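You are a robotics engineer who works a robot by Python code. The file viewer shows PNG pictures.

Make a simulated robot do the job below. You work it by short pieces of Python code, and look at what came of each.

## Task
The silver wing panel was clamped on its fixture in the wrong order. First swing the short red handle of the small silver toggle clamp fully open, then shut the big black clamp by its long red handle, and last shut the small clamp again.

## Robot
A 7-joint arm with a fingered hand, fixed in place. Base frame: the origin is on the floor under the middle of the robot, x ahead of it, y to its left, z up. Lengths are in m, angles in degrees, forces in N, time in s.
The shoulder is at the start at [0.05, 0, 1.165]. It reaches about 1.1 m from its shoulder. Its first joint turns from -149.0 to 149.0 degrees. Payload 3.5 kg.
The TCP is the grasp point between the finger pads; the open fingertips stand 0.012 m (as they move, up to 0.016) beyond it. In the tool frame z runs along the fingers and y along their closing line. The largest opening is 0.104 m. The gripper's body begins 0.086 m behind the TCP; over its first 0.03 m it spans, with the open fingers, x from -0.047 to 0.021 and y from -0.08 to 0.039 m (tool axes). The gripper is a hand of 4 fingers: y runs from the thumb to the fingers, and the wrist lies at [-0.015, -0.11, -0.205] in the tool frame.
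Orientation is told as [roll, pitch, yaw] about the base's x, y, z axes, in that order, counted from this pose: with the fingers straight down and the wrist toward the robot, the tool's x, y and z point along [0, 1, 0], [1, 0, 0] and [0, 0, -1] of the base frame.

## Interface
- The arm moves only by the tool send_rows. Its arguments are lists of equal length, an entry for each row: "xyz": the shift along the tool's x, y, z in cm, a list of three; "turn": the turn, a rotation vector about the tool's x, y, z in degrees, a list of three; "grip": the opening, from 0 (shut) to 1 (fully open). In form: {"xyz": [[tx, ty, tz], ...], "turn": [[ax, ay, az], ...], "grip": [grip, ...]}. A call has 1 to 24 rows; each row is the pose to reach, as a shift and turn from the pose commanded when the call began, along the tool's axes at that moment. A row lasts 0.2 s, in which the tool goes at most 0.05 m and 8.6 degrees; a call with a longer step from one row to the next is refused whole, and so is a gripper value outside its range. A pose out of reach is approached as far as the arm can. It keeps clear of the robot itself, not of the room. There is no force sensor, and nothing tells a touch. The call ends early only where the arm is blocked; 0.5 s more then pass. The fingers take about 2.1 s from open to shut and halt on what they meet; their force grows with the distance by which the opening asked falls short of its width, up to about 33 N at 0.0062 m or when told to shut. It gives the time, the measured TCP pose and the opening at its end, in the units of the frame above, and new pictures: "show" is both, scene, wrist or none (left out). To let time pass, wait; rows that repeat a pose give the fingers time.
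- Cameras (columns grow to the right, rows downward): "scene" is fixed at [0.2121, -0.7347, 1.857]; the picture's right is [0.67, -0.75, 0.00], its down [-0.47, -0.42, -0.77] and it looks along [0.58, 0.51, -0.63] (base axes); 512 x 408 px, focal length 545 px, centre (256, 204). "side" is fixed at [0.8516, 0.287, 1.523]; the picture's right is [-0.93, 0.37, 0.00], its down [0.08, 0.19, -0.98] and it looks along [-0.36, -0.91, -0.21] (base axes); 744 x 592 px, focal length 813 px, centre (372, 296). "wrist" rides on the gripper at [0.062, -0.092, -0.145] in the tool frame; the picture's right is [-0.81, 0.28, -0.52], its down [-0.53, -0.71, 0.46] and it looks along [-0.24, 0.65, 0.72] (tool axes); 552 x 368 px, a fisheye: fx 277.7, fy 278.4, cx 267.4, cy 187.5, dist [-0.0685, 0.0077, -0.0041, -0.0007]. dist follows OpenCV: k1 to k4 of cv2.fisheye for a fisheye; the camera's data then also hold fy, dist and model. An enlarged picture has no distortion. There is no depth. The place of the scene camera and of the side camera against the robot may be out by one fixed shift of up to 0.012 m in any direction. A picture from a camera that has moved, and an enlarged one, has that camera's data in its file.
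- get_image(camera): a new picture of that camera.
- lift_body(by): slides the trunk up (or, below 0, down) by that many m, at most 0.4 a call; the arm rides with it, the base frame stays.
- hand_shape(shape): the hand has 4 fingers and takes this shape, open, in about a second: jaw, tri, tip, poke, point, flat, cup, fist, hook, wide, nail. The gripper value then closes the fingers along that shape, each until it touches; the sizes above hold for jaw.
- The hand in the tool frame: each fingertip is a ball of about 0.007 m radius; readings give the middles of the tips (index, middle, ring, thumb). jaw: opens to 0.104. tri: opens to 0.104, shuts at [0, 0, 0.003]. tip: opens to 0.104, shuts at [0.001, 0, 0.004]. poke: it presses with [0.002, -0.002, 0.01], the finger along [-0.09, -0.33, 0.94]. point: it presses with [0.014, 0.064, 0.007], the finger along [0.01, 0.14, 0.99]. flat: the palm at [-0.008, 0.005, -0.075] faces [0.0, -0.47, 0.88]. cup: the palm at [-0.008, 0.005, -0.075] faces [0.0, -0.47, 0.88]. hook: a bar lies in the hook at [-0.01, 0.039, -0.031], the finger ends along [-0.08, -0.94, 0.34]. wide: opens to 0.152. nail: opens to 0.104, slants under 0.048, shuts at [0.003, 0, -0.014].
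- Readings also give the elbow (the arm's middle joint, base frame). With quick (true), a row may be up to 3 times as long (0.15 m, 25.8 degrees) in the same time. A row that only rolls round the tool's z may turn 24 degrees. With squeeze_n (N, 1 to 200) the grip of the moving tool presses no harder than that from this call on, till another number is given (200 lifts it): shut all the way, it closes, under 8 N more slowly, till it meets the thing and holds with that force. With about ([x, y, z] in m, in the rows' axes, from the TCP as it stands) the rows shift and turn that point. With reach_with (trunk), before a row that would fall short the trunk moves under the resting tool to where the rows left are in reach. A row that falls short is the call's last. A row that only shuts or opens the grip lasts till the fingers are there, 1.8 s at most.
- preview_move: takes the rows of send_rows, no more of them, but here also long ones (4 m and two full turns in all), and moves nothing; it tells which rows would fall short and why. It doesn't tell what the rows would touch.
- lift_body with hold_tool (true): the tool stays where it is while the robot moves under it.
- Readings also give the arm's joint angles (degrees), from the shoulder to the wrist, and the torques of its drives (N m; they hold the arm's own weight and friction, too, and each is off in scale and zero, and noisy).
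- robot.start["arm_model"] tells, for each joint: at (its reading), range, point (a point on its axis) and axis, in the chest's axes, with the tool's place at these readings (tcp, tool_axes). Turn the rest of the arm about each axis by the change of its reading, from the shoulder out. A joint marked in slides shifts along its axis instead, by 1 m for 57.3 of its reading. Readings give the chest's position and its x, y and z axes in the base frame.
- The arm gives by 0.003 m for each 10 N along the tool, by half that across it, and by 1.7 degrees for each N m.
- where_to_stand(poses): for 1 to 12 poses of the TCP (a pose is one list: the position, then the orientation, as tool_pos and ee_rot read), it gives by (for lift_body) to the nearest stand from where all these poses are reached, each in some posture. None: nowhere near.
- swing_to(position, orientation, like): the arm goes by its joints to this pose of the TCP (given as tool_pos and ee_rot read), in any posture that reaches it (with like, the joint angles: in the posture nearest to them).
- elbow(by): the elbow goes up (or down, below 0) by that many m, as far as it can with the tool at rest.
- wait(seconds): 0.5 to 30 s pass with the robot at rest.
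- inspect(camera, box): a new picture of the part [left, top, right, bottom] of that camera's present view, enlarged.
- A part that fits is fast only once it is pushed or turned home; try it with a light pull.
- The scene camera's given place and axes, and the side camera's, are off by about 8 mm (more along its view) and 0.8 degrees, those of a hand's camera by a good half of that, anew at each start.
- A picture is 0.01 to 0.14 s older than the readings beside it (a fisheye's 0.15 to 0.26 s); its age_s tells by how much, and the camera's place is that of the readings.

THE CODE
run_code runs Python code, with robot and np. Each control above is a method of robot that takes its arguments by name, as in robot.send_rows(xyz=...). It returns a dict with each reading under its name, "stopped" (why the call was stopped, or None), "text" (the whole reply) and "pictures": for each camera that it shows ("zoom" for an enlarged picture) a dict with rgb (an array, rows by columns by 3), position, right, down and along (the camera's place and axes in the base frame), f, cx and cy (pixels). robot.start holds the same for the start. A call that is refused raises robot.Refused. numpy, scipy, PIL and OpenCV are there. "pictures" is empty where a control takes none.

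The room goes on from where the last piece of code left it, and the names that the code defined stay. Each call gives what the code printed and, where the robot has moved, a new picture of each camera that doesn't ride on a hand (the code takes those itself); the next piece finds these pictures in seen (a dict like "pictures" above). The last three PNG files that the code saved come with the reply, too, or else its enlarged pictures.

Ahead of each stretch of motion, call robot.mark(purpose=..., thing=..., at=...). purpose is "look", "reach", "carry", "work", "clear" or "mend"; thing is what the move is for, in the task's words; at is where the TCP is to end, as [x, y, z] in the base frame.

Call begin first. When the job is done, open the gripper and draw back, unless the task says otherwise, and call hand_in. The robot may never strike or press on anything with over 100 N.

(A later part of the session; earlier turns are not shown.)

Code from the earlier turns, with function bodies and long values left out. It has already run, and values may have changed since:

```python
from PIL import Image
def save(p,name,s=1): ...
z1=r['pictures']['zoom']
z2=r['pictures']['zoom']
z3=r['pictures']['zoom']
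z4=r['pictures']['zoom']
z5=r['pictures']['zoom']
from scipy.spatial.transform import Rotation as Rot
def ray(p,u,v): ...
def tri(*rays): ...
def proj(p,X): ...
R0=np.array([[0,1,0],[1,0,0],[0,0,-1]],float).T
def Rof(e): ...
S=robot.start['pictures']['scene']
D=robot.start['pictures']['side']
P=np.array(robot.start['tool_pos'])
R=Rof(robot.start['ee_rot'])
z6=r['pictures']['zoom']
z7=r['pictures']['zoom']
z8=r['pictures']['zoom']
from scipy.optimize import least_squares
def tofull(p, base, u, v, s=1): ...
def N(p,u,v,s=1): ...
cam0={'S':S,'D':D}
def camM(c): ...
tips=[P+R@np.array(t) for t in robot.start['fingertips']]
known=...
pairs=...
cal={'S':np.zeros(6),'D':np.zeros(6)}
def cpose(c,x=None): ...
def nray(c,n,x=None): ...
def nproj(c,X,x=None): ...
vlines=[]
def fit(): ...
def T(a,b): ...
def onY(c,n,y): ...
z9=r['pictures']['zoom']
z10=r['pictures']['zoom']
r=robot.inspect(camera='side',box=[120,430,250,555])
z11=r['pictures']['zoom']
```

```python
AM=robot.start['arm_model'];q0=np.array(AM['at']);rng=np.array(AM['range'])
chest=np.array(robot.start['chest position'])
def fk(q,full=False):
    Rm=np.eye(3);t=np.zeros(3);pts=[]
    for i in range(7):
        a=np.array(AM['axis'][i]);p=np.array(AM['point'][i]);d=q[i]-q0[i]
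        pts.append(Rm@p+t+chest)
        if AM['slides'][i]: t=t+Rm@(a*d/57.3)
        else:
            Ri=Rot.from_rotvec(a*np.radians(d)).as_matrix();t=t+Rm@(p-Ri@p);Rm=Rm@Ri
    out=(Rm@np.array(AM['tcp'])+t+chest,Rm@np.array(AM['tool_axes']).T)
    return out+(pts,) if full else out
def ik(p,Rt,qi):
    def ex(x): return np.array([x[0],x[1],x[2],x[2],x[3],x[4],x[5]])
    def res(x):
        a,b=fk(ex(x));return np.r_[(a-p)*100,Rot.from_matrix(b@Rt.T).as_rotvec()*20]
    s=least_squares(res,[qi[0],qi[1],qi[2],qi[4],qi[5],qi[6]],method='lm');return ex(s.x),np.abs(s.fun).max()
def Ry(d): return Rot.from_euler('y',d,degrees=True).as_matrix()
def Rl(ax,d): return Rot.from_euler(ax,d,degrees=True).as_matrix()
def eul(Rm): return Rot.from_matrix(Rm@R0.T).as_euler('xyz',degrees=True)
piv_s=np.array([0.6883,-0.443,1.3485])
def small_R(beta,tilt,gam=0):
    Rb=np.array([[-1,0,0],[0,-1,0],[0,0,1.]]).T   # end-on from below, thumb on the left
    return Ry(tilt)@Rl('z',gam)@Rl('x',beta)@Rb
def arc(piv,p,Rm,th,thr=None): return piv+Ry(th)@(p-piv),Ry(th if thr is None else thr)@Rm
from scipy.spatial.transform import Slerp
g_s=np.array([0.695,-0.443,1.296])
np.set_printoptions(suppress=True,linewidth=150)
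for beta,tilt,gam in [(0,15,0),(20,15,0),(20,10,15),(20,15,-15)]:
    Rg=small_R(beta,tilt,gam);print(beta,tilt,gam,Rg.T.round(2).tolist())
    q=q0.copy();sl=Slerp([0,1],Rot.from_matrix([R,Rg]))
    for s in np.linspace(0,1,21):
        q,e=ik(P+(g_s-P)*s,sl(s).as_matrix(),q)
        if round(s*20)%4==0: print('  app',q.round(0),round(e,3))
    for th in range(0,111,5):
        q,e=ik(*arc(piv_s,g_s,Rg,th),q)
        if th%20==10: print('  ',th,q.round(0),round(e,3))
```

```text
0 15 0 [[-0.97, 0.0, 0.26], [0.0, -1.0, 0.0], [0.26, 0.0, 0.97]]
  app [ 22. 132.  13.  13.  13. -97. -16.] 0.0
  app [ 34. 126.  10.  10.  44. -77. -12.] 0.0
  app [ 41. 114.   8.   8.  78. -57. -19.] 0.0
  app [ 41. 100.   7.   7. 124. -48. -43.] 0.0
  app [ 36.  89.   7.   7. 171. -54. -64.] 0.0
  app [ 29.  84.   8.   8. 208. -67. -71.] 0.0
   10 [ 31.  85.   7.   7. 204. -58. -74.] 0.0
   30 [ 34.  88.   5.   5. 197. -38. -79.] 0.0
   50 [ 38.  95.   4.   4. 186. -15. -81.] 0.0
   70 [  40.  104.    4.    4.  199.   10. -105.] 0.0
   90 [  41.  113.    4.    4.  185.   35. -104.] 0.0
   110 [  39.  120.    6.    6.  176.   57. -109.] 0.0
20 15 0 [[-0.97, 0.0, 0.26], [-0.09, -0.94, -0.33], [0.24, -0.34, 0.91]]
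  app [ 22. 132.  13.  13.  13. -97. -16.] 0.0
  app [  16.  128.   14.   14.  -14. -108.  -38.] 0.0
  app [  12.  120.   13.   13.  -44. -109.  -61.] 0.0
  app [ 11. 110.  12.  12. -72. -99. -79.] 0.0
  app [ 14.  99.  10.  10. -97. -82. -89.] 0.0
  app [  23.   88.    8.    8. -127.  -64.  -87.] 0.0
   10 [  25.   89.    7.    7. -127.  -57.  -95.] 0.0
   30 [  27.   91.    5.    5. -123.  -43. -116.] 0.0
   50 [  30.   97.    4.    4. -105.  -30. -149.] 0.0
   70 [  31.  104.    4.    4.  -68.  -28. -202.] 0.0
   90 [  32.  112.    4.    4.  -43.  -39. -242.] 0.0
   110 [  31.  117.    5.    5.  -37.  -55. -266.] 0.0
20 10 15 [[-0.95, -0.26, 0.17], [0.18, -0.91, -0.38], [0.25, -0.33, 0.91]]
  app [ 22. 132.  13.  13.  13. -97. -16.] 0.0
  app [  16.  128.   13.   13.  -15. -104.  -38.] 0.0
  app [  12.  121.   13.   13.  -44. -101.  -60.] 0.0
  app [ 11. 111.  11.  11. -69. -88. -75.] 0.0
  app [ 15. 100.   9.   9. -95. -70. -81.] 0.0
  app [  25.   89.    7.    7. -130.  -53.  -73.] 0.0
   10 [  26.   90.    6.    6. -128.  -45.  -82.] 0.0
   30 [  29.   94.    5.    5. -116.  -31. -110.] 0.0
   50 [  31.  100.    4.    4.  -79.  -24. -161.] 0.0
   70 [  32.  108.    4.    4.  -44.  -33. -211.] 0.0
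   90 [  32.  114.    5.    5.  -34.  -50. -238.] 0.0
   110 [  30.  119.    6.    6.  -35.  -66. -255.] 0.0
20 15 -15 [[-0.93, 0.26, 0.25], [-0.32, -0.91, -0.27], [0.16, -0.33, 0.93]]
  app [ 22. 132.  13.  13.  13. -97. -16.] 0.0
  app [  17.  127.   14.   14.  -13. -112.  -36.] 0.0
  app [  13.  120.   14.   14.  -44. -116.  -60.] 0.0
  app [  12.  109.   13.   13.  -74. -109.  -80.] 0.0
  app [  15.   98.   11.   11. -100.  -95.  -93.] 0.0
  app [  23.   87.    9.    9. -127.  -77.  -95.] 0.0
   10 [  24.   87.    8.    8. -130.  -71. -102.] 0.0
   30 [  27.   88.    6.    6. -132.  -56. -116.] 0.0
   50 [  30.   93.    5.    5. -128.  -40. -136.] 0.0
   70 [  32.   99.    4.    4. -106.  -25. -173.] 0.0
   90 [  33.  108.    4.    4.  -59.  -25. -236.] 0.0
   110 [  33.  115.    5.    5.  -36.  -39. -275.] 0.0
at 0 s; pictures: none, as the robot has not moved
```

```python
def hR(gam,bp,beta=0,lean=0):
    # handle frame: a up, m=-x, h=+y; thumb side c; bp turns about the closing line; beta about tool x
    Rb=np.array([[-1,0,0],[0,-1,0],[0,0,1.]]).T
    return Ry(lean)@Rl('z',gam)@Rb@Rl('y',bp)@Rl('x',-beta)
def scan(piv,g,Rg,thmax,qi):
    q,e=ik(g,Rg,qi);Q=[]
    for th in np.arange(0,thmax+1,5):
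        q,e=ik(*arc(piv,g,Rg,th),q);Q.append(q)
    return np.array(Q)
qi=np.array([23,88,8,8,-100,-60,-50.])
for gam in (0,15,30,45):
  for bp in (0,20,40,60):
    for beta in (0,20):
        Rg=hR(gam,bp,beta);Q=scan(piv_s,g_s,Rg,100,qi)
        print(gam,bp,beta,'z',Rg[:,2].round(2),'J5',Q[[0,-1],4].round(),Q[:,4].min().round(),Q[:,4].max().round(),'J6',Q[:,5].min().round(),Q[:,5].max().round(),'J7',Q[[0,-1],6].round(),'ext',Q[:,2].max().round())
print('big')
g_b=np.array([0.731,-0.545,1.083])
for pv in ([0.7285,-0.545,1.246],[0.8105,-0.545,1.2266]):
  for gam,bp in ((90,90),(90,65),(90,45),(70,65)):
    Rg=hR(gam,bp,0,22);Q=scan(np.array(pv),g_b,Rg,90,qi)
    print(gam,bp,'z',Rg[:,2].round(2),Q[0].round(),Q[9].round(),Q[-1].round())
```

```text
0 0 0 z [0. 0. 1.] J5 [-147. -353.] -353.0 -147.0 J6 -79.0 -2.0 J7 [-65.  77.] ext 10.0
0 0 20 z [ 0.   -0.34  0.94] J5 [-126.  -46.] -128.0 -46.0 J6 -73.0 -27.0 J7 [ -76. -236.] ext 9.0
0 20 0 z [-0.34  0.    0.94] J5 [-139. -155.] -190.0 -104.0 J6 -93.0 8.0 J7 [ -56. -108.] ext 12.0
0 20 20 z [-0.32 -0.34  0.88] J5 [-121.  -71.] -127.0 -71.0 J6 -83.0 -27.0 J7 [ -62. -196.] ext 10.0
0 40 0 z [-0.64  0.    0.77] J5 [-129. -172.] -172.0 -129.0 J6 -105.0 -16.0 J7 [-46. -80.] ext 13.0
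0 40 20 z [-0.6  -0.34  0.72] J5 [-115. -104.] -127.0 -104.0 J6 -92.0 -30.0 J7 [ -48. -147.] ext 12.0
0 60 0 z [-0.87  0.    0.5 ] J5 [-117. -162.] -162.0 -117.0 J6 -114.0 -38.0 J7 [-33. -78.] ext 14.0
0 60 20 z [-0.81 -0.34  0.47] J5 [-107. -121.] -127.0 -107.0 J6 -99.0 -42.0 J7 [ -33. -115.] ext 12.0
15 0 0 z [0. 0. 1.] J5 [-152. -355.] -355.0 -152.0 J6 -71.0 -4.0 J7 [-51.  92.] ext 9.0
15 0 20 z [ 0.09 -0.33  0.94] J5 [-131.  -34.] -131.0 -34.0 J6 -60.0 -24.0 J7 [ -65. -239.] ext 8.0
15 20 0 z [-0.33 -0.09  0.94] J5 [-140.   -6.] -156.0 -6.0 J6 -84.0 -4.0 J7 [ -45. -247.] ext 11.0
15 20 20 z [-0.22 -0.41  0.88] J5 [-123.  -50.] -124.0 -50.0 J6 -70.0 -31.0 J7 [ -53. -208.] ext 9.0
15 40 0 z [-0.62 -0.17  0.77] J5 [-128. -100.] -145.0 -100.0 J6 -94.0 -12.0 J7 [ -37. -142.] ext 12.0
15 40 20 z [-0.49 -0.49  0.72] J5 [-115.  -75.] -118.0 -75.0 J6 -79.0 -38.0 J7 [ -42. -169.] ext 10.0
15 60 0 z [-0.84 -0.22  0.5 ] J5 [-115. -132.] -138.0 -115.0 J6 -102.0 -32.0 J7 [ -27. -100.] ext 13.0
15 60 20 z [-0.7  -0.54  0.47] J5 [-105.  -95.] -112.0 -95.0 J6 -85.0 -46.0 J7 [ -30. -134.] ext 11.0
30 0 0 z [0. 0. 1.] J5 [-160. -354.] -354.0 -160.0 J6 -65.0 -9.0 J7 [-34. 103.] ext 8.0
30 0 20 z [ 0.17 -0.3   0.94] J5 [-141.  -24.] -141.0 -22.0 J6 -64.0 -15.0 J7 [ -49. -237.] ext 7.0
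30 20 0 z [-0.3  -0.17  0.94] J5 [-144.   -8.] -153.0 -8.0 J6 -74.0 -6.0 J7 [ -32. -233.] ext 10.0
30 20 20 z [-0.11 -0.46  0.88] J5 [-128.  -37.] -128.0 -37.0 J6 -57.0 -27.0 J7 [ -42. -211.] ext 8.0
30 40 0 z [-0.56 -0.32  0.77] J5 [-128.  -55.] -135.0 -55.0 J6 -82.0 -20.0 J7 [ -28. -178.] ext 10.0
30 40 20 z [-0.35 -0.6   0.72] J5 [-117.  -56.] -117.0 -56.0 J6 -65.0 -39.0 J7 [ -35. -179.] ext 8.0
30 60 0 z [-0.75 -0.43  0.5 ] J5 [-114.  -98.] -122.0 -98.0 J6 -89.0 -34.0 J7 [ -22. -126.] ext 11.0
30 60 20 z [-0.53 -0.7   0.47] J5 [-105.  -74.] -105.0 -74.0 J6 -71.0 -52.0 J7 [ -26. -148.] ext 9.0
45 0 0 z [0. 0. 1.] J5 [-171. -350.] -350.0 -171.0 J6 -63.0 -16.0 J7 [-16. 112.] ext 8.0
45 0 20 z [ 0.24 -0.24  0.94] J5 [-159. -195.] -211.0 -152.0 J6 -38.0 75.0 J7 [-25. -54.] ext 7.0
45 20 0 z [-0.24 -0.24  0.94] J5 [-150.   -6.] -158.0 -3.0 J6 -65.0 -4.0 J7 [ -18. -224.] ext 9.0
45 20 20 z [ 0.01 -0.47  0.88] J5 [-139.  -26.] -139.0 -24.0 J6 -67.0 -16.0 J7 [ -26. -210.] ext 7.0
45 40 0 z [-0.45 -0.45  0.77] J5 [-131.  -38.] -133.0 -38.0 J6 -71.0 -23.0 J7 [ -18. -185.] ext 9.0
45 40 20 z [-0.19 -0.67  0.72] J5 [-121.  -42.] -121.0 -42.0 J6 -63.0 -32.0 J7 [ -25. -183.] ext 7.0
45 60 0 z [-0.61 -0.61  0.5 ] J5 [-113.  -72.] -114.0 -72.0 J6 -75.0 -42.0 J7 [ -16. -143.] ext 10.0
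45 60 20 z [-0.33 -0.82  0.47] J5 [-105.  -58.] -105.0 -58.0 J6 -65.0 -47.0 J7 [ -22. -156.] ext 8.0
big
90 90 z [-0. -1.  0.] [ 30.  88.   8.   8. -65. -27. -39.] [  32.   96.    7.    7.  -42.  -56. -100.] [  31.  105.    8.    8.  -53.  -86. -137.]
90 65 z [ 0.16 -0.91  0.39] [  33.   81.    8.    8. -135.  -20.   13.] [  38.   94.    5.    5.  -27.  -32. -128.] [  36.  109.    7.    7.  -34.  -76. -162.]
90 45 z [ 0.26 -0.71  0.66] [  36.   76.    8.    8. -180.  -31.   43.] [  44.   91.    4.    4. -341.  -22.  177.] [  42.  112.    6.    6. -373.  -74.  175.]
70 65 z [-0.13 -0.85  0.51] [  28.   79.    9.    9. -120.  -43.   -7.] [ 34.  87.   5.   5. -77. -30. -87.] [  35.  104.    5.    5.  -47.  -57. -160.]
90 90 z [-0. -1.  0.] [ 30.  88.   8.   8. -65. -27. -39.] [  31.  101.    8.    8.  -41.  -60. -101.] [  27.  108.   11.   11.  -55.  -91. -137.]
90 65 z [ 0.16 -0.91  0.39] [  33.   81.    8.    8. -135.  -20.   13.] [  36.   98.    6.    6.  -27.  -37. -128.] [  31.  112.   10.   10.  -36.  -81. -159.]
90 45 z [ 0.26 -0.71  0.66] [  36.   76.    8.    8. -180.  -31.   43.] [  42.   96.    5.    5. -350.  -26.  186.] [  36.  114.    9.    9. -377.  -78.  180.]
70 65 z [-0.13 -0.85  0.51] [  28.   79.    9.    9. -120.  -43.   -7.] [ 32.  92.   6.   6. -70. -34. -95.] [  30.  107.    8.    8.  -49.  -63. -159.]
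at 0 s; pictures: none, as the robot has not moved
```

```python
def onX(c,n,x):
    o,d=nray(c,n);return (o+d*(x-o[0])/d[0]).round(4)
for x in (0.86,0.88,0.90):
    print(x,'edge',onX('S',N(S,338,150),x),onX('S',N(S,323,285),x),'bracket',onX('S',N(z4,103,272,2),x))
r=robot.inspect(camera='side',box=[0,150,200,460]); z12=r['pictures']['zoom'];save(z12,'z12.png',2)
r=robot.inspect(camera='scene',box=[280,0,480,200]); z13=r['pictures']['zoom'];save(z13,'z13.png',2)
print('panel top corner',T(N(z7,935,65,2),N(D,110,22)), T(N(z7,935,65,2),N(D,47,21)))
```

```text
0.86 edge [ 0.86   -0.3295  1.3461] [ 0.86   -0.3317  1.017 ] bracket [ 0.86   -0.3306  0.9844]
0.88 edge [ 0.88   -0.3172  1.3307] [ 0.88   -0.3194  0.9915] bracket [ 0.88   -0.3184  0.9579]
0.9 edge [ 0.9    -0.3049  1.3152] [ 0.9    -0.3072  0.966 ] bracket [ 0.9    -0.3061  0.9314]
panel top corner (array([ 0.8072, -0.2732,  1.5799]), [0.0028, 0.0028]) (array([ 0.8429, -0.2471,  1.5706]), [0.0033, 0.0033])
at 0 s; pictures: z12.png, z13.png
```

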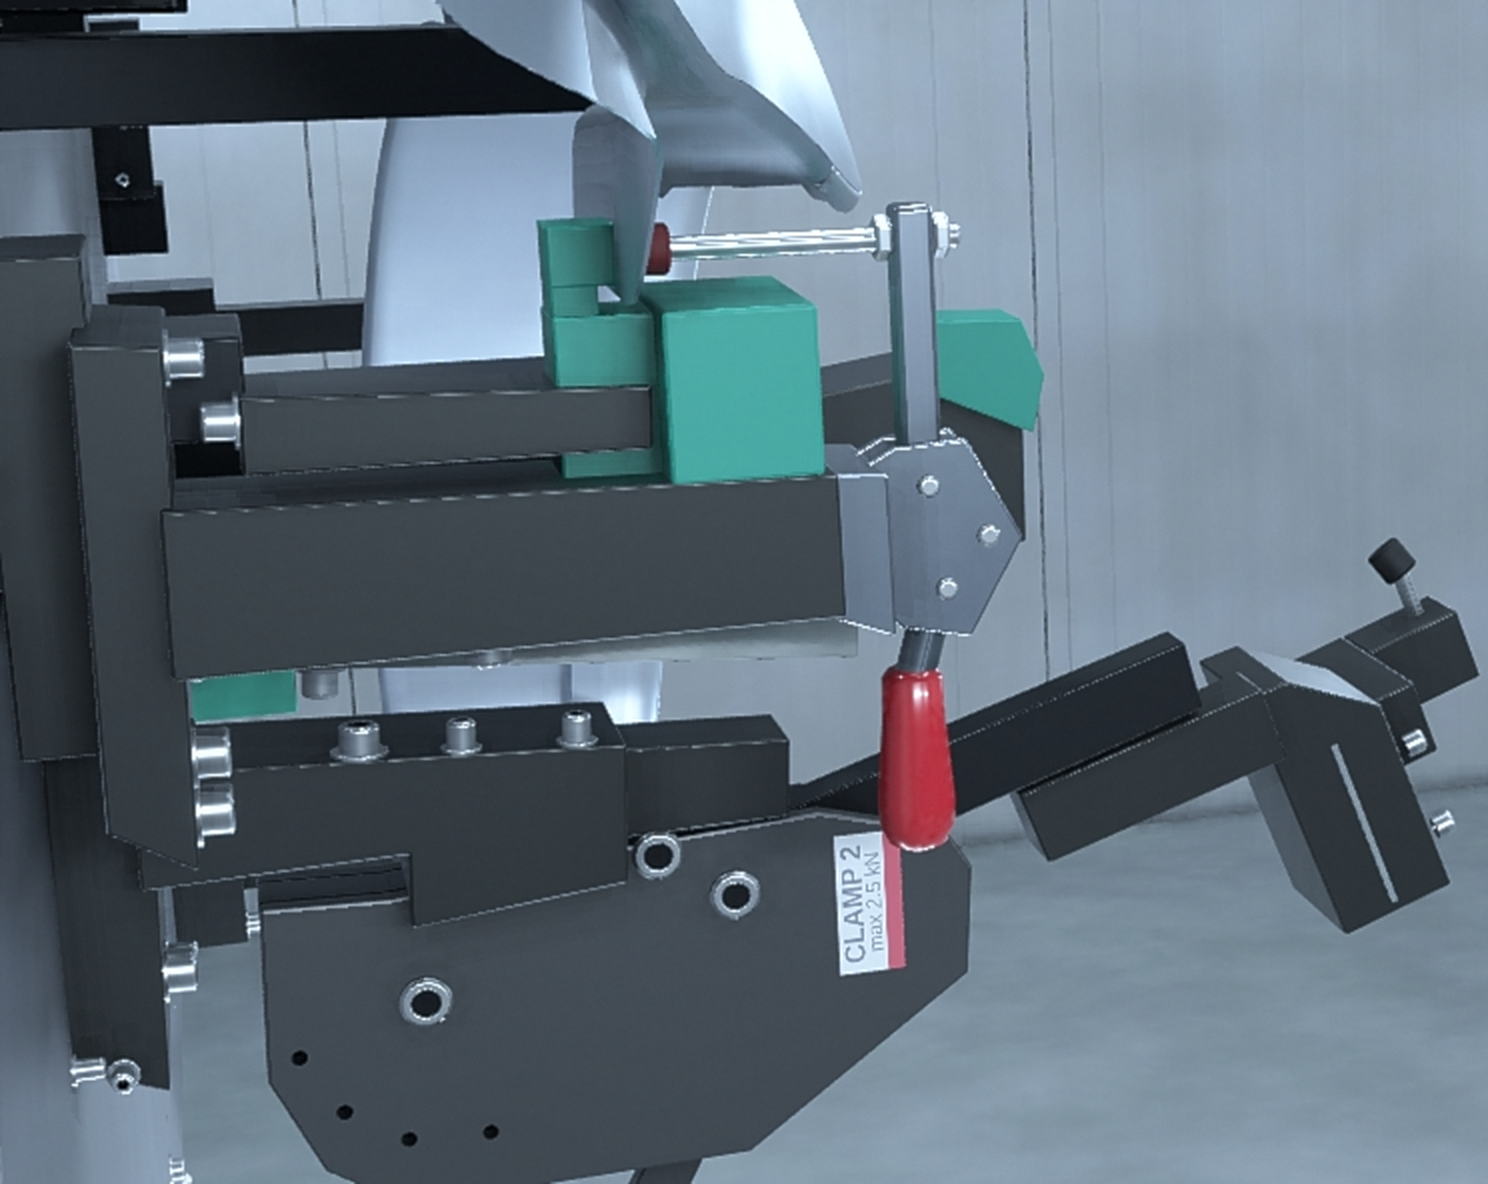

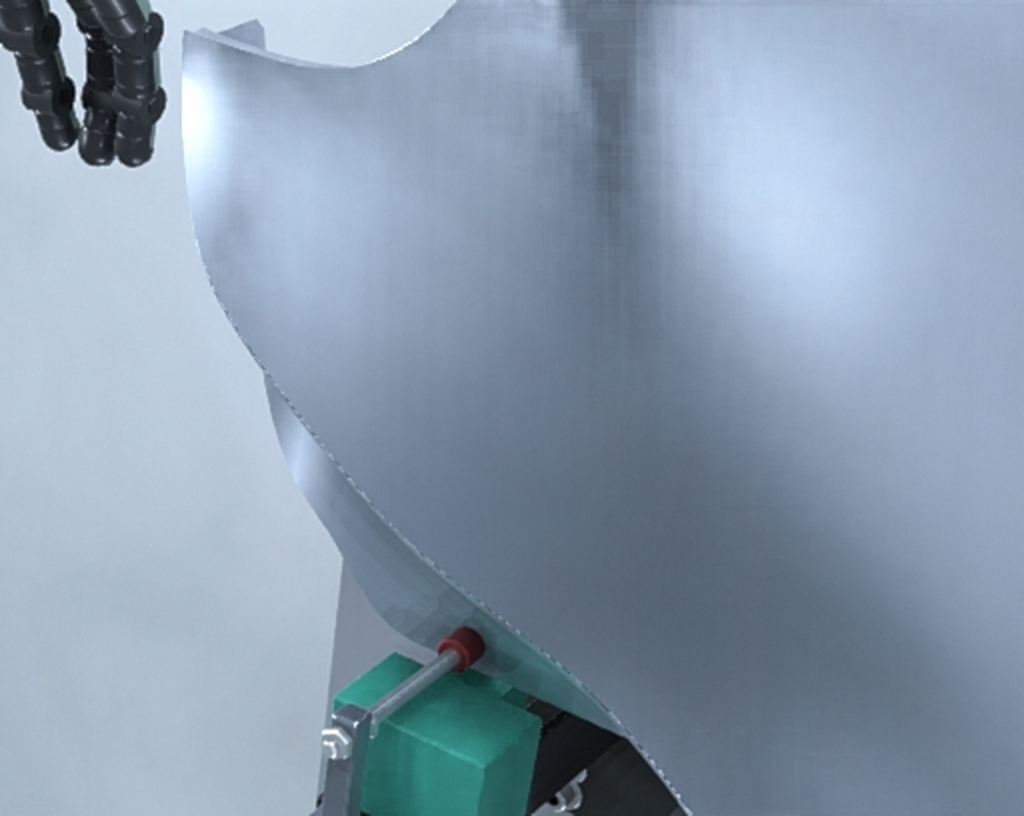

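```python
from scipy.interpolate import CubicSpline
from scipy.spatial.transform import RotationSpline
obst={'plate':([0.875,-1.5,0.8],[1.0,-0.305,1.6]),'flange':([0.83,-0.6,1.24],[0.9,-0.39,1.45]),'bar':([0.70,-0.475,1.333],[0.88,-0.41,1.425]),
'smclamp':([0.668,-0.452,1.335],[0.71,-0.432,1.445]),'panel':([0.71,-1.2,1.42],[0.9,-0.36,1.9]),'panel2':([0.77,-0.4,1.48],[0.9,-0.27,1.6]),
'big':([0.66,-0.56,1.168],[0.88,-0.522,1.30]),'bigarm':([0.49,-0.62,1.205],[0.70,-0.53,1.35]),'grey':([0.69,-0.53,1.31],[0.88,-0.50,1.36]),
'bighandle':([0.71,-0.56,1.053],[0.765,-0.53,1.17])}
def handpts(op):
    h=op/2+0.007;L=[]
    for x in (0.006,-0.011,-0.028):
        L+=[([x,h,0.003],0.008),([x,h+0.008,-0.015],0.009),([x,0.5*h+0.033,-0.04],0.01),([x,0.2*h+0.025,-0.07],0.012)]
    L+=[([0,-h,0.003],0.008),([0,-0.8*h-0.008,-0.02],0.009),([0,-0.4*h-0.022,-0.05],0.012),([0,-0.04,-0.08],0.02)]
    for x in (-0.037,0.012):
        for y in (-0.07,-0.02,0.029):
            for z in (-0.096,-0.12): L.append(([x,y,z],0.012))
    for s in (0,0.5,1): L.append((np.array([-0.015,-0.055,-0.13])*(1-s)+s*np.array([-0.015,-0.11,-0.205]),0.055))
    L.append(([0.062,-0.092,-0.145],0.03))
    return np.array([l[0] for l in L],float),np.array([l[1] for l in L])
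def clear(p,Rm,op,obs=None):
    obs=obs or obst;X,r=handpts(op);X=p+X@Rm.T
    w=p+Rm@np.array([-0.015,-0.11,-0.205]);sh=np.array([0.05,0,1.165])
    X=np.vstack([X]+[w+(sh-w)*s for s in np.linspace(0.05,0.6,10)]);r=np.r_[r,[0.06]*10]
    best=(9,None,None)
    for k,(lo,hi) in obs.items():
        d=np.linalg.norm(np.maximum(0,np.maximum(np.array(lo)-X,X-np.array(hi))),axis=1)-r
        if d.min()<best[0]: best=(round(float(d.min()),3),k,int(d.argmin()))
    return best
def spline(ws,maxd=0.04,maxa=7.5,ease=True):
    ps=np.array([w[0] for w in ws]);Rs=Rot.from_matrix([w[1] for w in ws]);gs=np.array([w[2] for w in ws])
    seg=[max(np.linalg.norm(ps[i+1]-ps[i])/maxd,np.degrees((Rs[i].inv()*Rs[i+1]).magnitude())/maxa,0.3) for i in range(len(ws)-1)]
    t=np.r_[0,np.cumsum(seg)];cs=CubicSpline(t,ps,bc_type='natural');rs=RotationSpline(t,Rs)
    tt=np.linspace(0,t[-1],600);pp=cs(tt);rr=rs(tt)
    c=np.r_[0,np.cumsum(np.maximum(np.linalg.norm(np.diff(pp,axis=0),axis=1)/maxd,np.degrees((rr[:-1].inv()*rr[1:]).magnitude())/maxa))]
    n=int(np.ceil(c[-1]+(1 if ease else 0)));w=np.ones(n)
    if ease and n>2: w[0]=w[-1]=0.5
    u=np.interp(np.cumsum(w)/w.sum()*c[-1],c,tt)
    return [(cs(x),rs(x).as_matrix(),float(np.interp(x,t,gs))) for x in u]
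cmd=[P.copy(),R.copy()];qnow=q0.copy();last=robot.start
def rows(path):
    p0,Rc=cmd
    return dict(xyz=[(Rc.T@(p-p0)*100).round(3).tolist() for p,_,_ in path],turn=[Rot.from_matrix(Rc.T@Rm).as_rotvec(degrees=True).round(3).tolist() for _,Rm,_ in path],grip=[round(float(np.clip(g,0,1)),3) for _,_,g in path])
def check(path,obs=None,every=1):
    q=qnow.copy()
    for i,(p,Rm,g) in enumerate(path):
        q,e=ik(p,Rm,q)
        if i%every==0 or i==len(path)-1: print(i,p.round(3),q.round(0),clear(p,Rm,max(g*0.104,0.019),obs))
def state(r):
    global last,qnow
    last=r;qnow=np.array(r['joint angles'],float)
    p=np.array(r['tool_pos']);Rm=Rof(r['ee_rot'])
    print('t',r['t'],'stopped',r['stopped'],'pos',p,'err mm',((p-cmd[0])*1000).round(1),'rot err',Rot.from_matrix(Rm@cmd[1].T).as_rotvec(degrees=True).round(1),'grip',r['grip_width'])
    print(' q',r['joint angles'],'tau',r['joint torques'],'chest',r['chest position']);print(' tips',r['fingertips'])
def go(path,**kw):
    r=robot.send_rows(**rows(path),**kw)
    cmd[0],cmd[1]=path[-1][0].copy(),path[-1][1].copy()
    state(r)
    if r['stopped']: print(r['text'])
    return r
Rg=hR(35,55);g_s=np.array([0.695,-0.443,1.296])+0.002*Rg[:,2]
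print(Rg.T.round(2));print(scan(piv_s,g_s,Rg,105,qi)[::3].round())
pre=g_s-0.025*Rg[:,2]-np.array([0,0,0.03])
sl=Slerp([0,1],Rot.from_matrix([R,Rg]))
ws=[(P,R,1),(np.array([0.69,-0.235,1.45]),sl(0.2).as_matrix(),0.9),(np.array([0.675,-0.31,1.31]),sl(0.55).as_matrix(),0.7),(np.array([0.715,-0.385,1.235]),sl(0.88).as_matrix(),0.52),(pre,Rg,0.48)]
path=spline(ws);check(path)
print(robot.preview_move(**rows(path))['text'])
```

```text
[[-0.47 -0.33 -0.82]
 [ 0.57 -0.82  0.  ]
 [-0.67 -0.47  0.57]]
[[  19.   92.   11.   11. -117.  -83.  -22.]
 [  20.   91.    9.    9. -120.  -76.  -32.]
 [  22.   90.    8.    8. -122.  -68.  -44.]
 [  23.   91.    7.    7. -122.  -58.  -57.]
 [  25.   93.    6.    6. -119.  -49.  -72.]
 [  26.   96.    5.    5. -110.  -40.  -93.]
 [  28.  100.    4.    4.  -95.  -34. -120.]
 [  28.  105.    4.    4.  -74.  -33. -153.]]
0 [ 0.741 -0.225  1.523] [ 21. 132.  13.  13.   9. -97. -17.] (0.008, 'panel2', 9)
1 [ 0.722 -0.226  1.499] [ 19. 132.  12.  12.   1. -98. -19.] (0.005, 'panel2', 8)
2 [ 0.706 -0.229  1.476] [ 17. 131.  11.  11.  -7. -99. -21.] (0.003, 'panel2', 9)
3 [ 0.691 -0.234  1.452] [ 15. 130.  11.  11. -15. -98. -23.] (0.011, 'panel2', 10)
4 [ 0.68  -0.242  1.429] [ 14. 128.  10.  10. -22. -98. -25.] (0.02, 'panel2', 10)
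5 [ 0.673 -0.253  1.406] [ 12. 126.  10.  10. -30. -97. -26.] (0.038, 'panel2', 11)
6 [ 0.668 -0.265  1.384] [ 11. 123.   9.   9. -37. -95. -27.] (0.036, 'panel2', 20)
7 [ 0.667 -0.279  1.362] [ 10. 120.   9.   9. -44. -93. -27.] (0.039, 'panel2', 21)
8 [ 0.669 -0.292  1.34 ] [ 10. 117.   9.   9. -51. -92. -27.] (0.056, 'panel2', 21)
9 [ 0.673 -0.305  1.318] [ 10. 113.   9.   9. -58. -90. -26.] (0.061, 'bar', 8)
10 [ 0.679 -0.317  1.298] [  9. 109.   9.   9. -65. -89. -25.] (0.054, 'bar', 8)
11 [ 0.687 -0.328  1.278] [  9. 105.   9.   9. -72. -88. -24.] (0.055, 'bar', 8)
12 [ 0.696 -0.338  1.26 ] [  9. 101.   9.   9. -79. -87. -22.] (0.06, 'bar', 8)
13 [ 0.704 -0.35   1.247] [ 10.  98.  10.  10. -86. -87. -21.] (0.053, 'plate', 21)
14 [ 0.711 -0.363  1.238] [ 11.  95.  10.  10. -93. -87. -20.] (0.041, 'plate', 21)
15 [ 0.714 -0.379  1.234] [  12.   92.   10.   10. -100.  -87.  -20.] (0.035, 'plate', 21)
16 [ 0.715 -0.398  1.238] [  14.   91.   11.   11. -107.  -87.  -19.] (0.027, 'flange', 20)
17 [ 0.712 -0.421  1.247] [  17.   89.   11.   11. -114.  -86.  -19.] (0.012, 'flange', 20)
18 [ 0.71  -0.432  1.253] [  18.   89.   11.   11. -117.  -86.  -19.] (0.012, 'flange', 20)
every row is in reach
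fingertips at the last pose, as now bent (base frame): [[0.74, -0.483, 1.249], [0.748, -0.479, 1.264], [0.758, -0.472, 1.275], [0.676, -0.385, 1.254]]
at 0 s; pictures: scene, side
```

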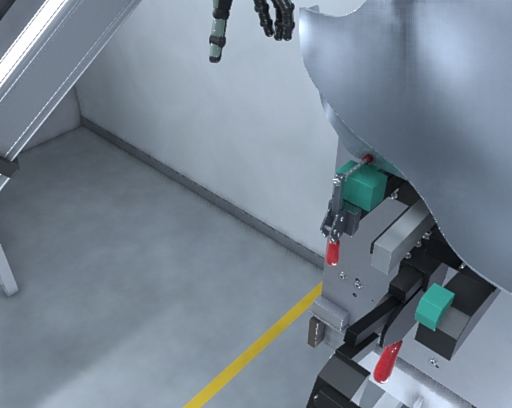

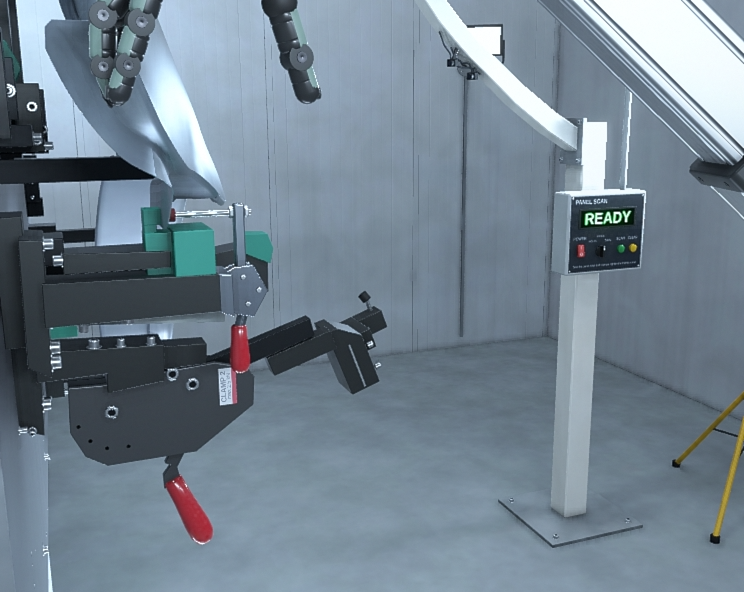

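```python
Rg=hR(37,50);g_s=np.array([0.695,-0.443,1.296])+0.002*Rg[:,2]
print(Rg.T.round(2));print(scan(piv_s,g_s,Rg,105,qi)[::3].round())
pre=g_s-0.012*Rg[:,2]-np.array([0,0,0.042])
sl=Slerp([0,1],Rot.from_matrix([R,Rg]))
ws=[(P,R,1),(np.array([0.675,-0.205,1.46]),sl(0.14).as_matrix(),0.88),(np.array([0.645,-0.29,1.31]),sl(0.55).as_matrix(),0.68),(np.array([0.69,-0.39,1.228]),sl(0.89).as_matrix(),0.52),(pre,Rg,0.48)]
path=spline(ws);check(path);print(clear(g_s,Rg,0.05))
X,r_=handpts(0.05)
for p,Rm,g in path[-5:]:
    Y=p+handpts(g*0.104)[0]@Rm.T;zz=np.clip(Y[:,2],1.289,1.33)
    d=np.linalg.norm(Y-np.c_[np.full(len(Y),0.695),np.full(len(Y),-0.443),zz],axis=1)-r_-0.0095;print('handle clearance',d.min().round(3),d.argmin())
```

```text
[[-0.51 -0.39 -0.77]
 [ 0.6  -0.8   0.  ]
 [-0.61 -0.46  0.64]]
[[  20.   91.   10.   10. -121.  -80.  -22.]
 [  21.   90.    9.    9. -124.  -72.  -32.]
 [  22.   90.    8.    8. -125.  -63.  -44.]
 [  24.   91.    6.    6. -124.  -53.  -57.]
 [  26.   93.    5.    5. -118.  -43.  -75.]
 [  27.   97.    5.    5. -106.  -34.  -99.]
 [  29.  102.    4.    4.  -84.  -30. -132.]
 [  29.  107.    4.    4.  -61.  -33. -167.]]
0 [ 0.737 -0.22   1.522] [ 21. 132.  13.  13.  10. -97. -17.] (0.013, 'panel2', 11)
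1 [ 0.709 -0.212  1.496] [ 19. 132.  12.  12.   2. -98. -18.] (0.021, 'panel2', 8)
2 [ 0.683 -0.206  1.469] [ 16. 132.  11.  11.  -5. -99. -20.] (0.035, 'panel2', 9)
3 [ 0.662 -0.205  1.444] [  14.  131.   10.   10.  -13. -100.  -22.] (0.053, 'panel2', 10)
4 [ 0.648 -0.21   1.422] [ 12. 130.   9.   9. -21. -99. -24.] (0.066, 'panel2', 10)
5 [ 0.639 -0.218  1.401] [ 10. 128.   9.   9. -29. -98. -26.] (0.078, 'panel2', 10)
6 [ 0.634 -0.23   1.383] [  9. 126.   8.   8. -36. -97. -27.] (0.086, 'panel2', 20)
7 [ 0.633 -0.244  1.365] [  8. 123.   8.   8. -43. -95. -28.] (0.084, 'panel2', 21)
8 [ 0.635 -0.259  1.347] [  8. 120.   8.   8. -50. -93. -29.] (0.084, 'panel2', 21)
9 [ 0.639 -0.274  1.329] [  8. 116.   8.   8. -56. -91. -29.] (0.09, 'panel', 9)
10 [ 0.645 -0.289  1.311] [  8. 112.   8.   8. -63. -89. -28.] (0.081, 'bar', 8)
11 [ 0.651 -0.304  1.291] [  8. 108.   8.   8. -70. -88. -27.] (0.072, 'bar', 8)
12 [ 0.658 -0.317  1.272] [  8. 104.   8.   8. -77. -86. -25.] (0.068, 'bar', 8)
13 [ 0.666 -0.331  1.255] [  9. 100.   8.   8. -83. -85. -23.] (0.07, 'bar', 8)
14 [ 0.673 -0.346  1.24 ] [ 10.  96.   8.   8. -90. -85. -22.] (0.074, 'bar', 8)
15 [ 0.681 -0.363  1.231] [ 11.  93.   9.   9. -97. -84. -21.] (0.072, 'flange', 10)
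16 [ 0.687 -0.381  1.227] [  13.   91.    9.    9. -104.  -84.  -20.] (0.064, 'flange', 10)
17 [ 0.693 -0.402  1.231] [  15.   89.   10.   10. -111.  -84.  -19.] (0.046, 'flange', 20)
18 [ 0.699 -0.426  1.241] [  18.   88.   10.   10. -118.  -83.  -19.] (0.033, 'flange', 20)
19 [ 0.701 -0.438  1.248] [  19.   87.   10.   10. -122.  -82.  -19.] (0.03, 'flange', 20)
(0.004, 'bar', 8)
handle clearance 0.052 8
handle clearance 0.043 8
handle clearance 0.033 8
handle clearance 0.025 8
handle clearance 0.026 8
at 0 s; pictures: none, as the robot has not moved
```

```python
g_s=np.array([0.695,-0.443,1.294])+0.002*Rg[:,2]
robot.mark(purpose='reach',thing='short red handle of the small silver toggle clamp',at=g_s.round(3).tolist())
r=go(path)
def zoom(cam,box,name,s=1,marks=()):
    z=robot.inspect(camera=cam,box=box)['pictures']['zoom'];c='S' if cam=='scene' else 'D'
    from PIL import ImageDraw
    im=Image.fromarray(np.asarray(z['rgb']).astype(np.uint8));im=im.resize((im.width*s,im.height*s),Image.LANCZOS);d=ImageDraw.Draw(im)
    out=[]
    for X in marks:
        n=nproj(c,X);u,v=(n[0]*z['f']+z['cx'])*s,(n[1]*z['f']+z['cy'])*s;out.append((round(u),round(v)))
        d.line([u-5,v,u+5,v],fill=(255,255,0));d.line([u,v-5,u,v+5],fill=(255,255,0))
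    im.save(name)
    if out: print(name,out)
    return z
def tipsW():
    p=np.array(last['tool_pos']);Rm=Rof(last['ee_rot']);return [p+Rm@np.array(t) for t in last['fingertips']]
tw=tipsW()
za=zoom('side',[160,290,340,470],'a.png',2,tw);zb=zoom('scene',[290,220,390,320],'b.png',2,tw)
w=robot.get_image(camera='wrist')['pictures']['wrist'];save(w,'w.png',2)
```

```text
t 4.5 stopped None pos [ 0.7013 -0.4371  1.2465] err mm [ 0.2  1.3 -1.1] rot err [ 0.2  0.  -0.2] grip 0.0493
 q [19.1, 87.2, 10.4, 10.4, -121.5, -82.4, -19.0] tau [0.9, 24.66, -2.71, 1.24, -0.97, -0.27, -0.31] chest [-0.0009, -0.0006, 1.1643]
 tips [[0.0059, 0.0319, 0.004], [-0.011, 0.0307, 0.004], [-0.0271, 0.0323, -0.0002], [-0.0001, -0.0318, 0.0035]]
a.png [(527, 741), (479, 680), (403, 641), (843, 798)]
b.png [(596, 500), (595, 408), (607, 319), (250, 443)]
at 5 s; pictures: scene, side, a.png, b.png, w.png
```

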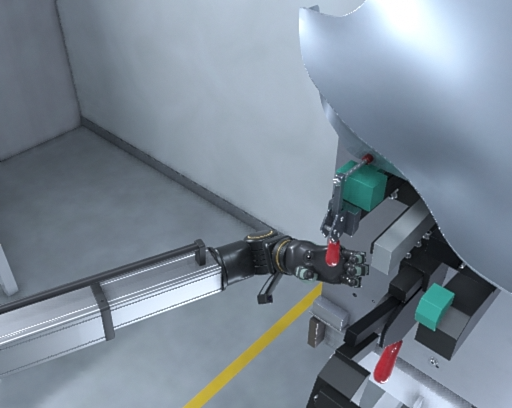

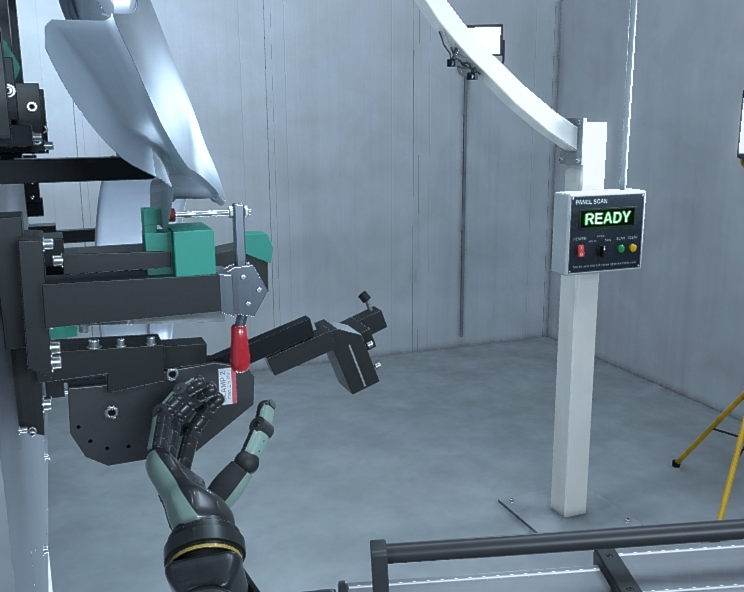

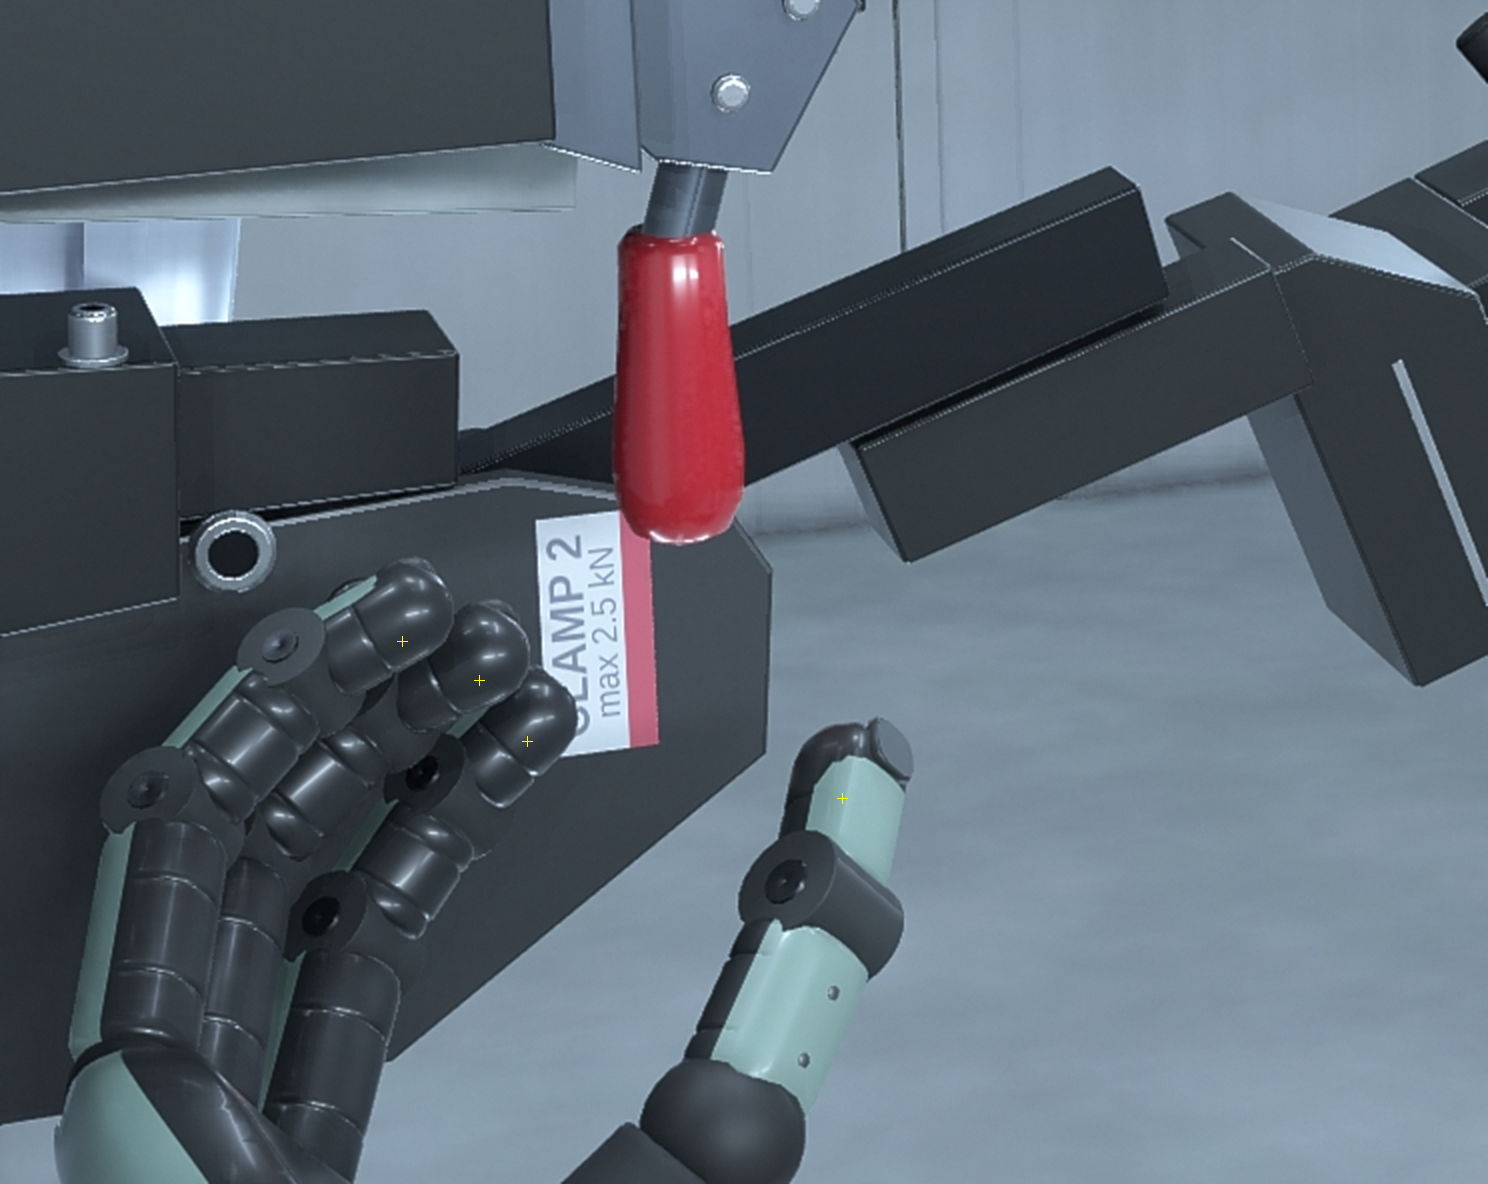

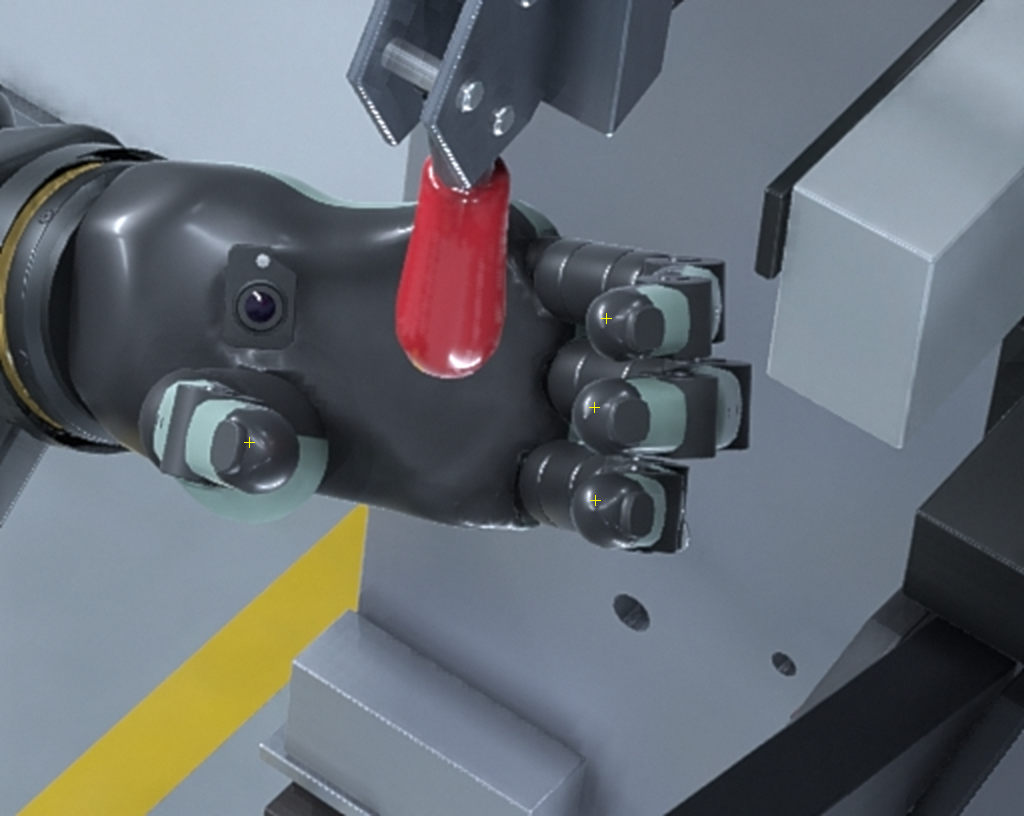

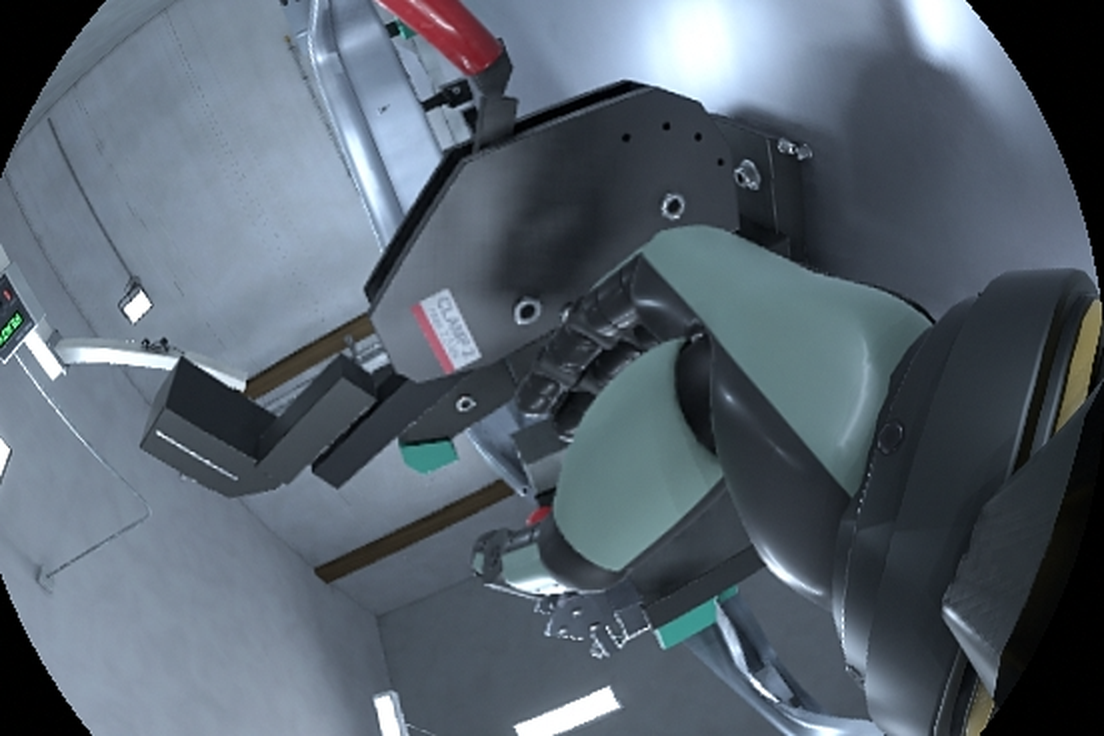

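```python
for X,uv in zip(tw,[(530,712),(482,646),(406,606),(838,769)]): known.append(('D',X,N(za,*uv,2)))
for X,uv in zip(tw,[(608,510),(610,415),(623,324),(260,455)]): known.append(('S',X,N(zb,*uv,2)))
fit()
for k,(a,b) in pairs.items(): print(k,T(a,b))
print('small tip',T(N(z8,430,705,2),N(z5,350,492)))
print('small neck',T(N(z8,452,508,2),N(z5,346,320)))
print('big tip',T(N(z4,395,658,2),N(z3,665,1040,2)))
ys=T(N(z8,430,705,2),N(z5,350,492))[0][1]
for n,uv in dict(up=(363,101),mid=(434,160),low=(385,224)).items(): print(n,onY('D',N(z5,*uv),ys+0.0105))
for n,uv in dict(up=(539,261),mid=(458,400),low=(500,433)).items(): print(n,'far',onY('S',N(z8,*uv,2),ys-0.008))
```

```text
{'S': (array([-0.0066,  0.0064, -0.0094]), array([ 0.09, -0.13, -0.1 ])), 'D': (array([-0.0023,  0.0143, -0.0035]), array([ 0.58, -0.23,  0.26]))}
[-0.   0.5  0.6 -0.1 -0.5 -0.3  0.8 -0.7  0.9  0.6 -0.  -0.4  0.  -0.3  0.   0.6  0.1  0.7  0.5 -0.   0.5 -0.3 -0.1  0.  -0.5  0.2  0.4 -0.5  0.7
 -0.2 -0.5 -0.6  0.8  0.5 -0.7 -1.  -0.5 -1.   2.  -1.1]
bar_tl (array([ 0.5994, -0.5294,  1.3001]), [0.0004, 0.0004])
bar_tr (array([ 0.5999, -0.5438,  1.3002]), [0.0001, 0.0001])
bar_bl (array([ 0.5943, -0.5298,  1.2799]), [0.0002, 0.0002])
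stop_tl (array([ 0.7142, -0.5236,  1.2852]), [0.0003, 0.0003])
stop_tr (array([ 0.7141, -0.5504,  1.2849]), [0.0004, 0.0004])
blk_l (array([ 0.5367, -0.5339,  1.274 ]), [0.0002, 0.0002])
sm_apexL (array([ 0.6704, -0.4298,  1.3573]), [0.0004, 0.0004])
sm_botL (array([ 0.6838, -0.4309,  1.3339]), [0.0005, 0.0005])
sm_topL (array([ 0.6838, -0.4296,  1.3827]), [0.0003, 0.0003])
green_fl (array([ 0.7212, -0.4135,  1.4188]), [0.0005, 0.0005])
green_fr (array([ 0.7209, -0.4697,  1.4185]), [0.001, 0.001])
armtop (array([ 0.6939, -0.4372,  1.439 ]), [0.0005, 0.0005])
small tip (array([ 0.6968, -0.4392,  1.2866]), [0.0002, 0.0002])
small neck (array([ 0.6959, -0.4396,  1.3236]), [0.0002, 0.0002])
big tip (array([ 0.7272, -0.5403,  1.0643]), [0.0003, 0.0003])
up [ 0.6932 -0.4287  1.372 ]
mid [ 0.679  -0.4287  1.3586]
low [ 0.6896 -0.4287  1.3461]
up far [ 0.6962 -0.4472  1.3696]
mid far [ 0.681  -0.4472  1.3568]
low far [ 0.6922 -0.4472  1.3436]
at 5 s; pictures: none, as the robot has not moved
```

```python
piv_s=np.array([0.6896,-0.4394,1.346])
g_s=np.array([0.6967,-0.4396,1.292])+0.002*Rg[:,2]
robot.mark(purpose='reach',thing='short red handle of the small silver toggle clamp',at=g_s.round(3).tolist())
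p0=cmd[0].copy()
path=[(p0+(g_s-p0)*s,Rg,g) for s,g in ((0.3,0.46),(0.7,0.42),(1,0.38))]+[(g_s,Rg,0.0)]
r=go(path);tw=tipsW()
za=zoom('side',[160,250,340,430],'a.png',1,tw);zb=zoom('scene',[290,200,390,300],'b.png',2,tw)
```

```text
t 7.1 stopped None pos [ 0.695  -0.4432  1.2946] err mm [-0.5 -2.7  1.3] rot err [ 0.2  0.  -0.2] grip 0.009
 q [19.6, 90.8, 10.2, 10.2, -121.0, -80.1, -21.9] tau [-0.93, 25.01, 2.29, 5.85, -1.25, 0.25, -0.2] chest [-0.0013, -0.0009, 1.1643]
 tips [[0.0076, 0.0067, 0.003], [-0.0115, 0.0133, 0.0041], [-0.0263, 0.0061, 0.0008], [0.0008, -0.0124, 0.0028]]
a.png [(341, 344), (295, 300), (285, 282), (380, 341)]
b.png [(504, 520), (549, 413), (510, 325), (396, 474)]
at 7 s; pictures: scene, side, a.png, b.png
```

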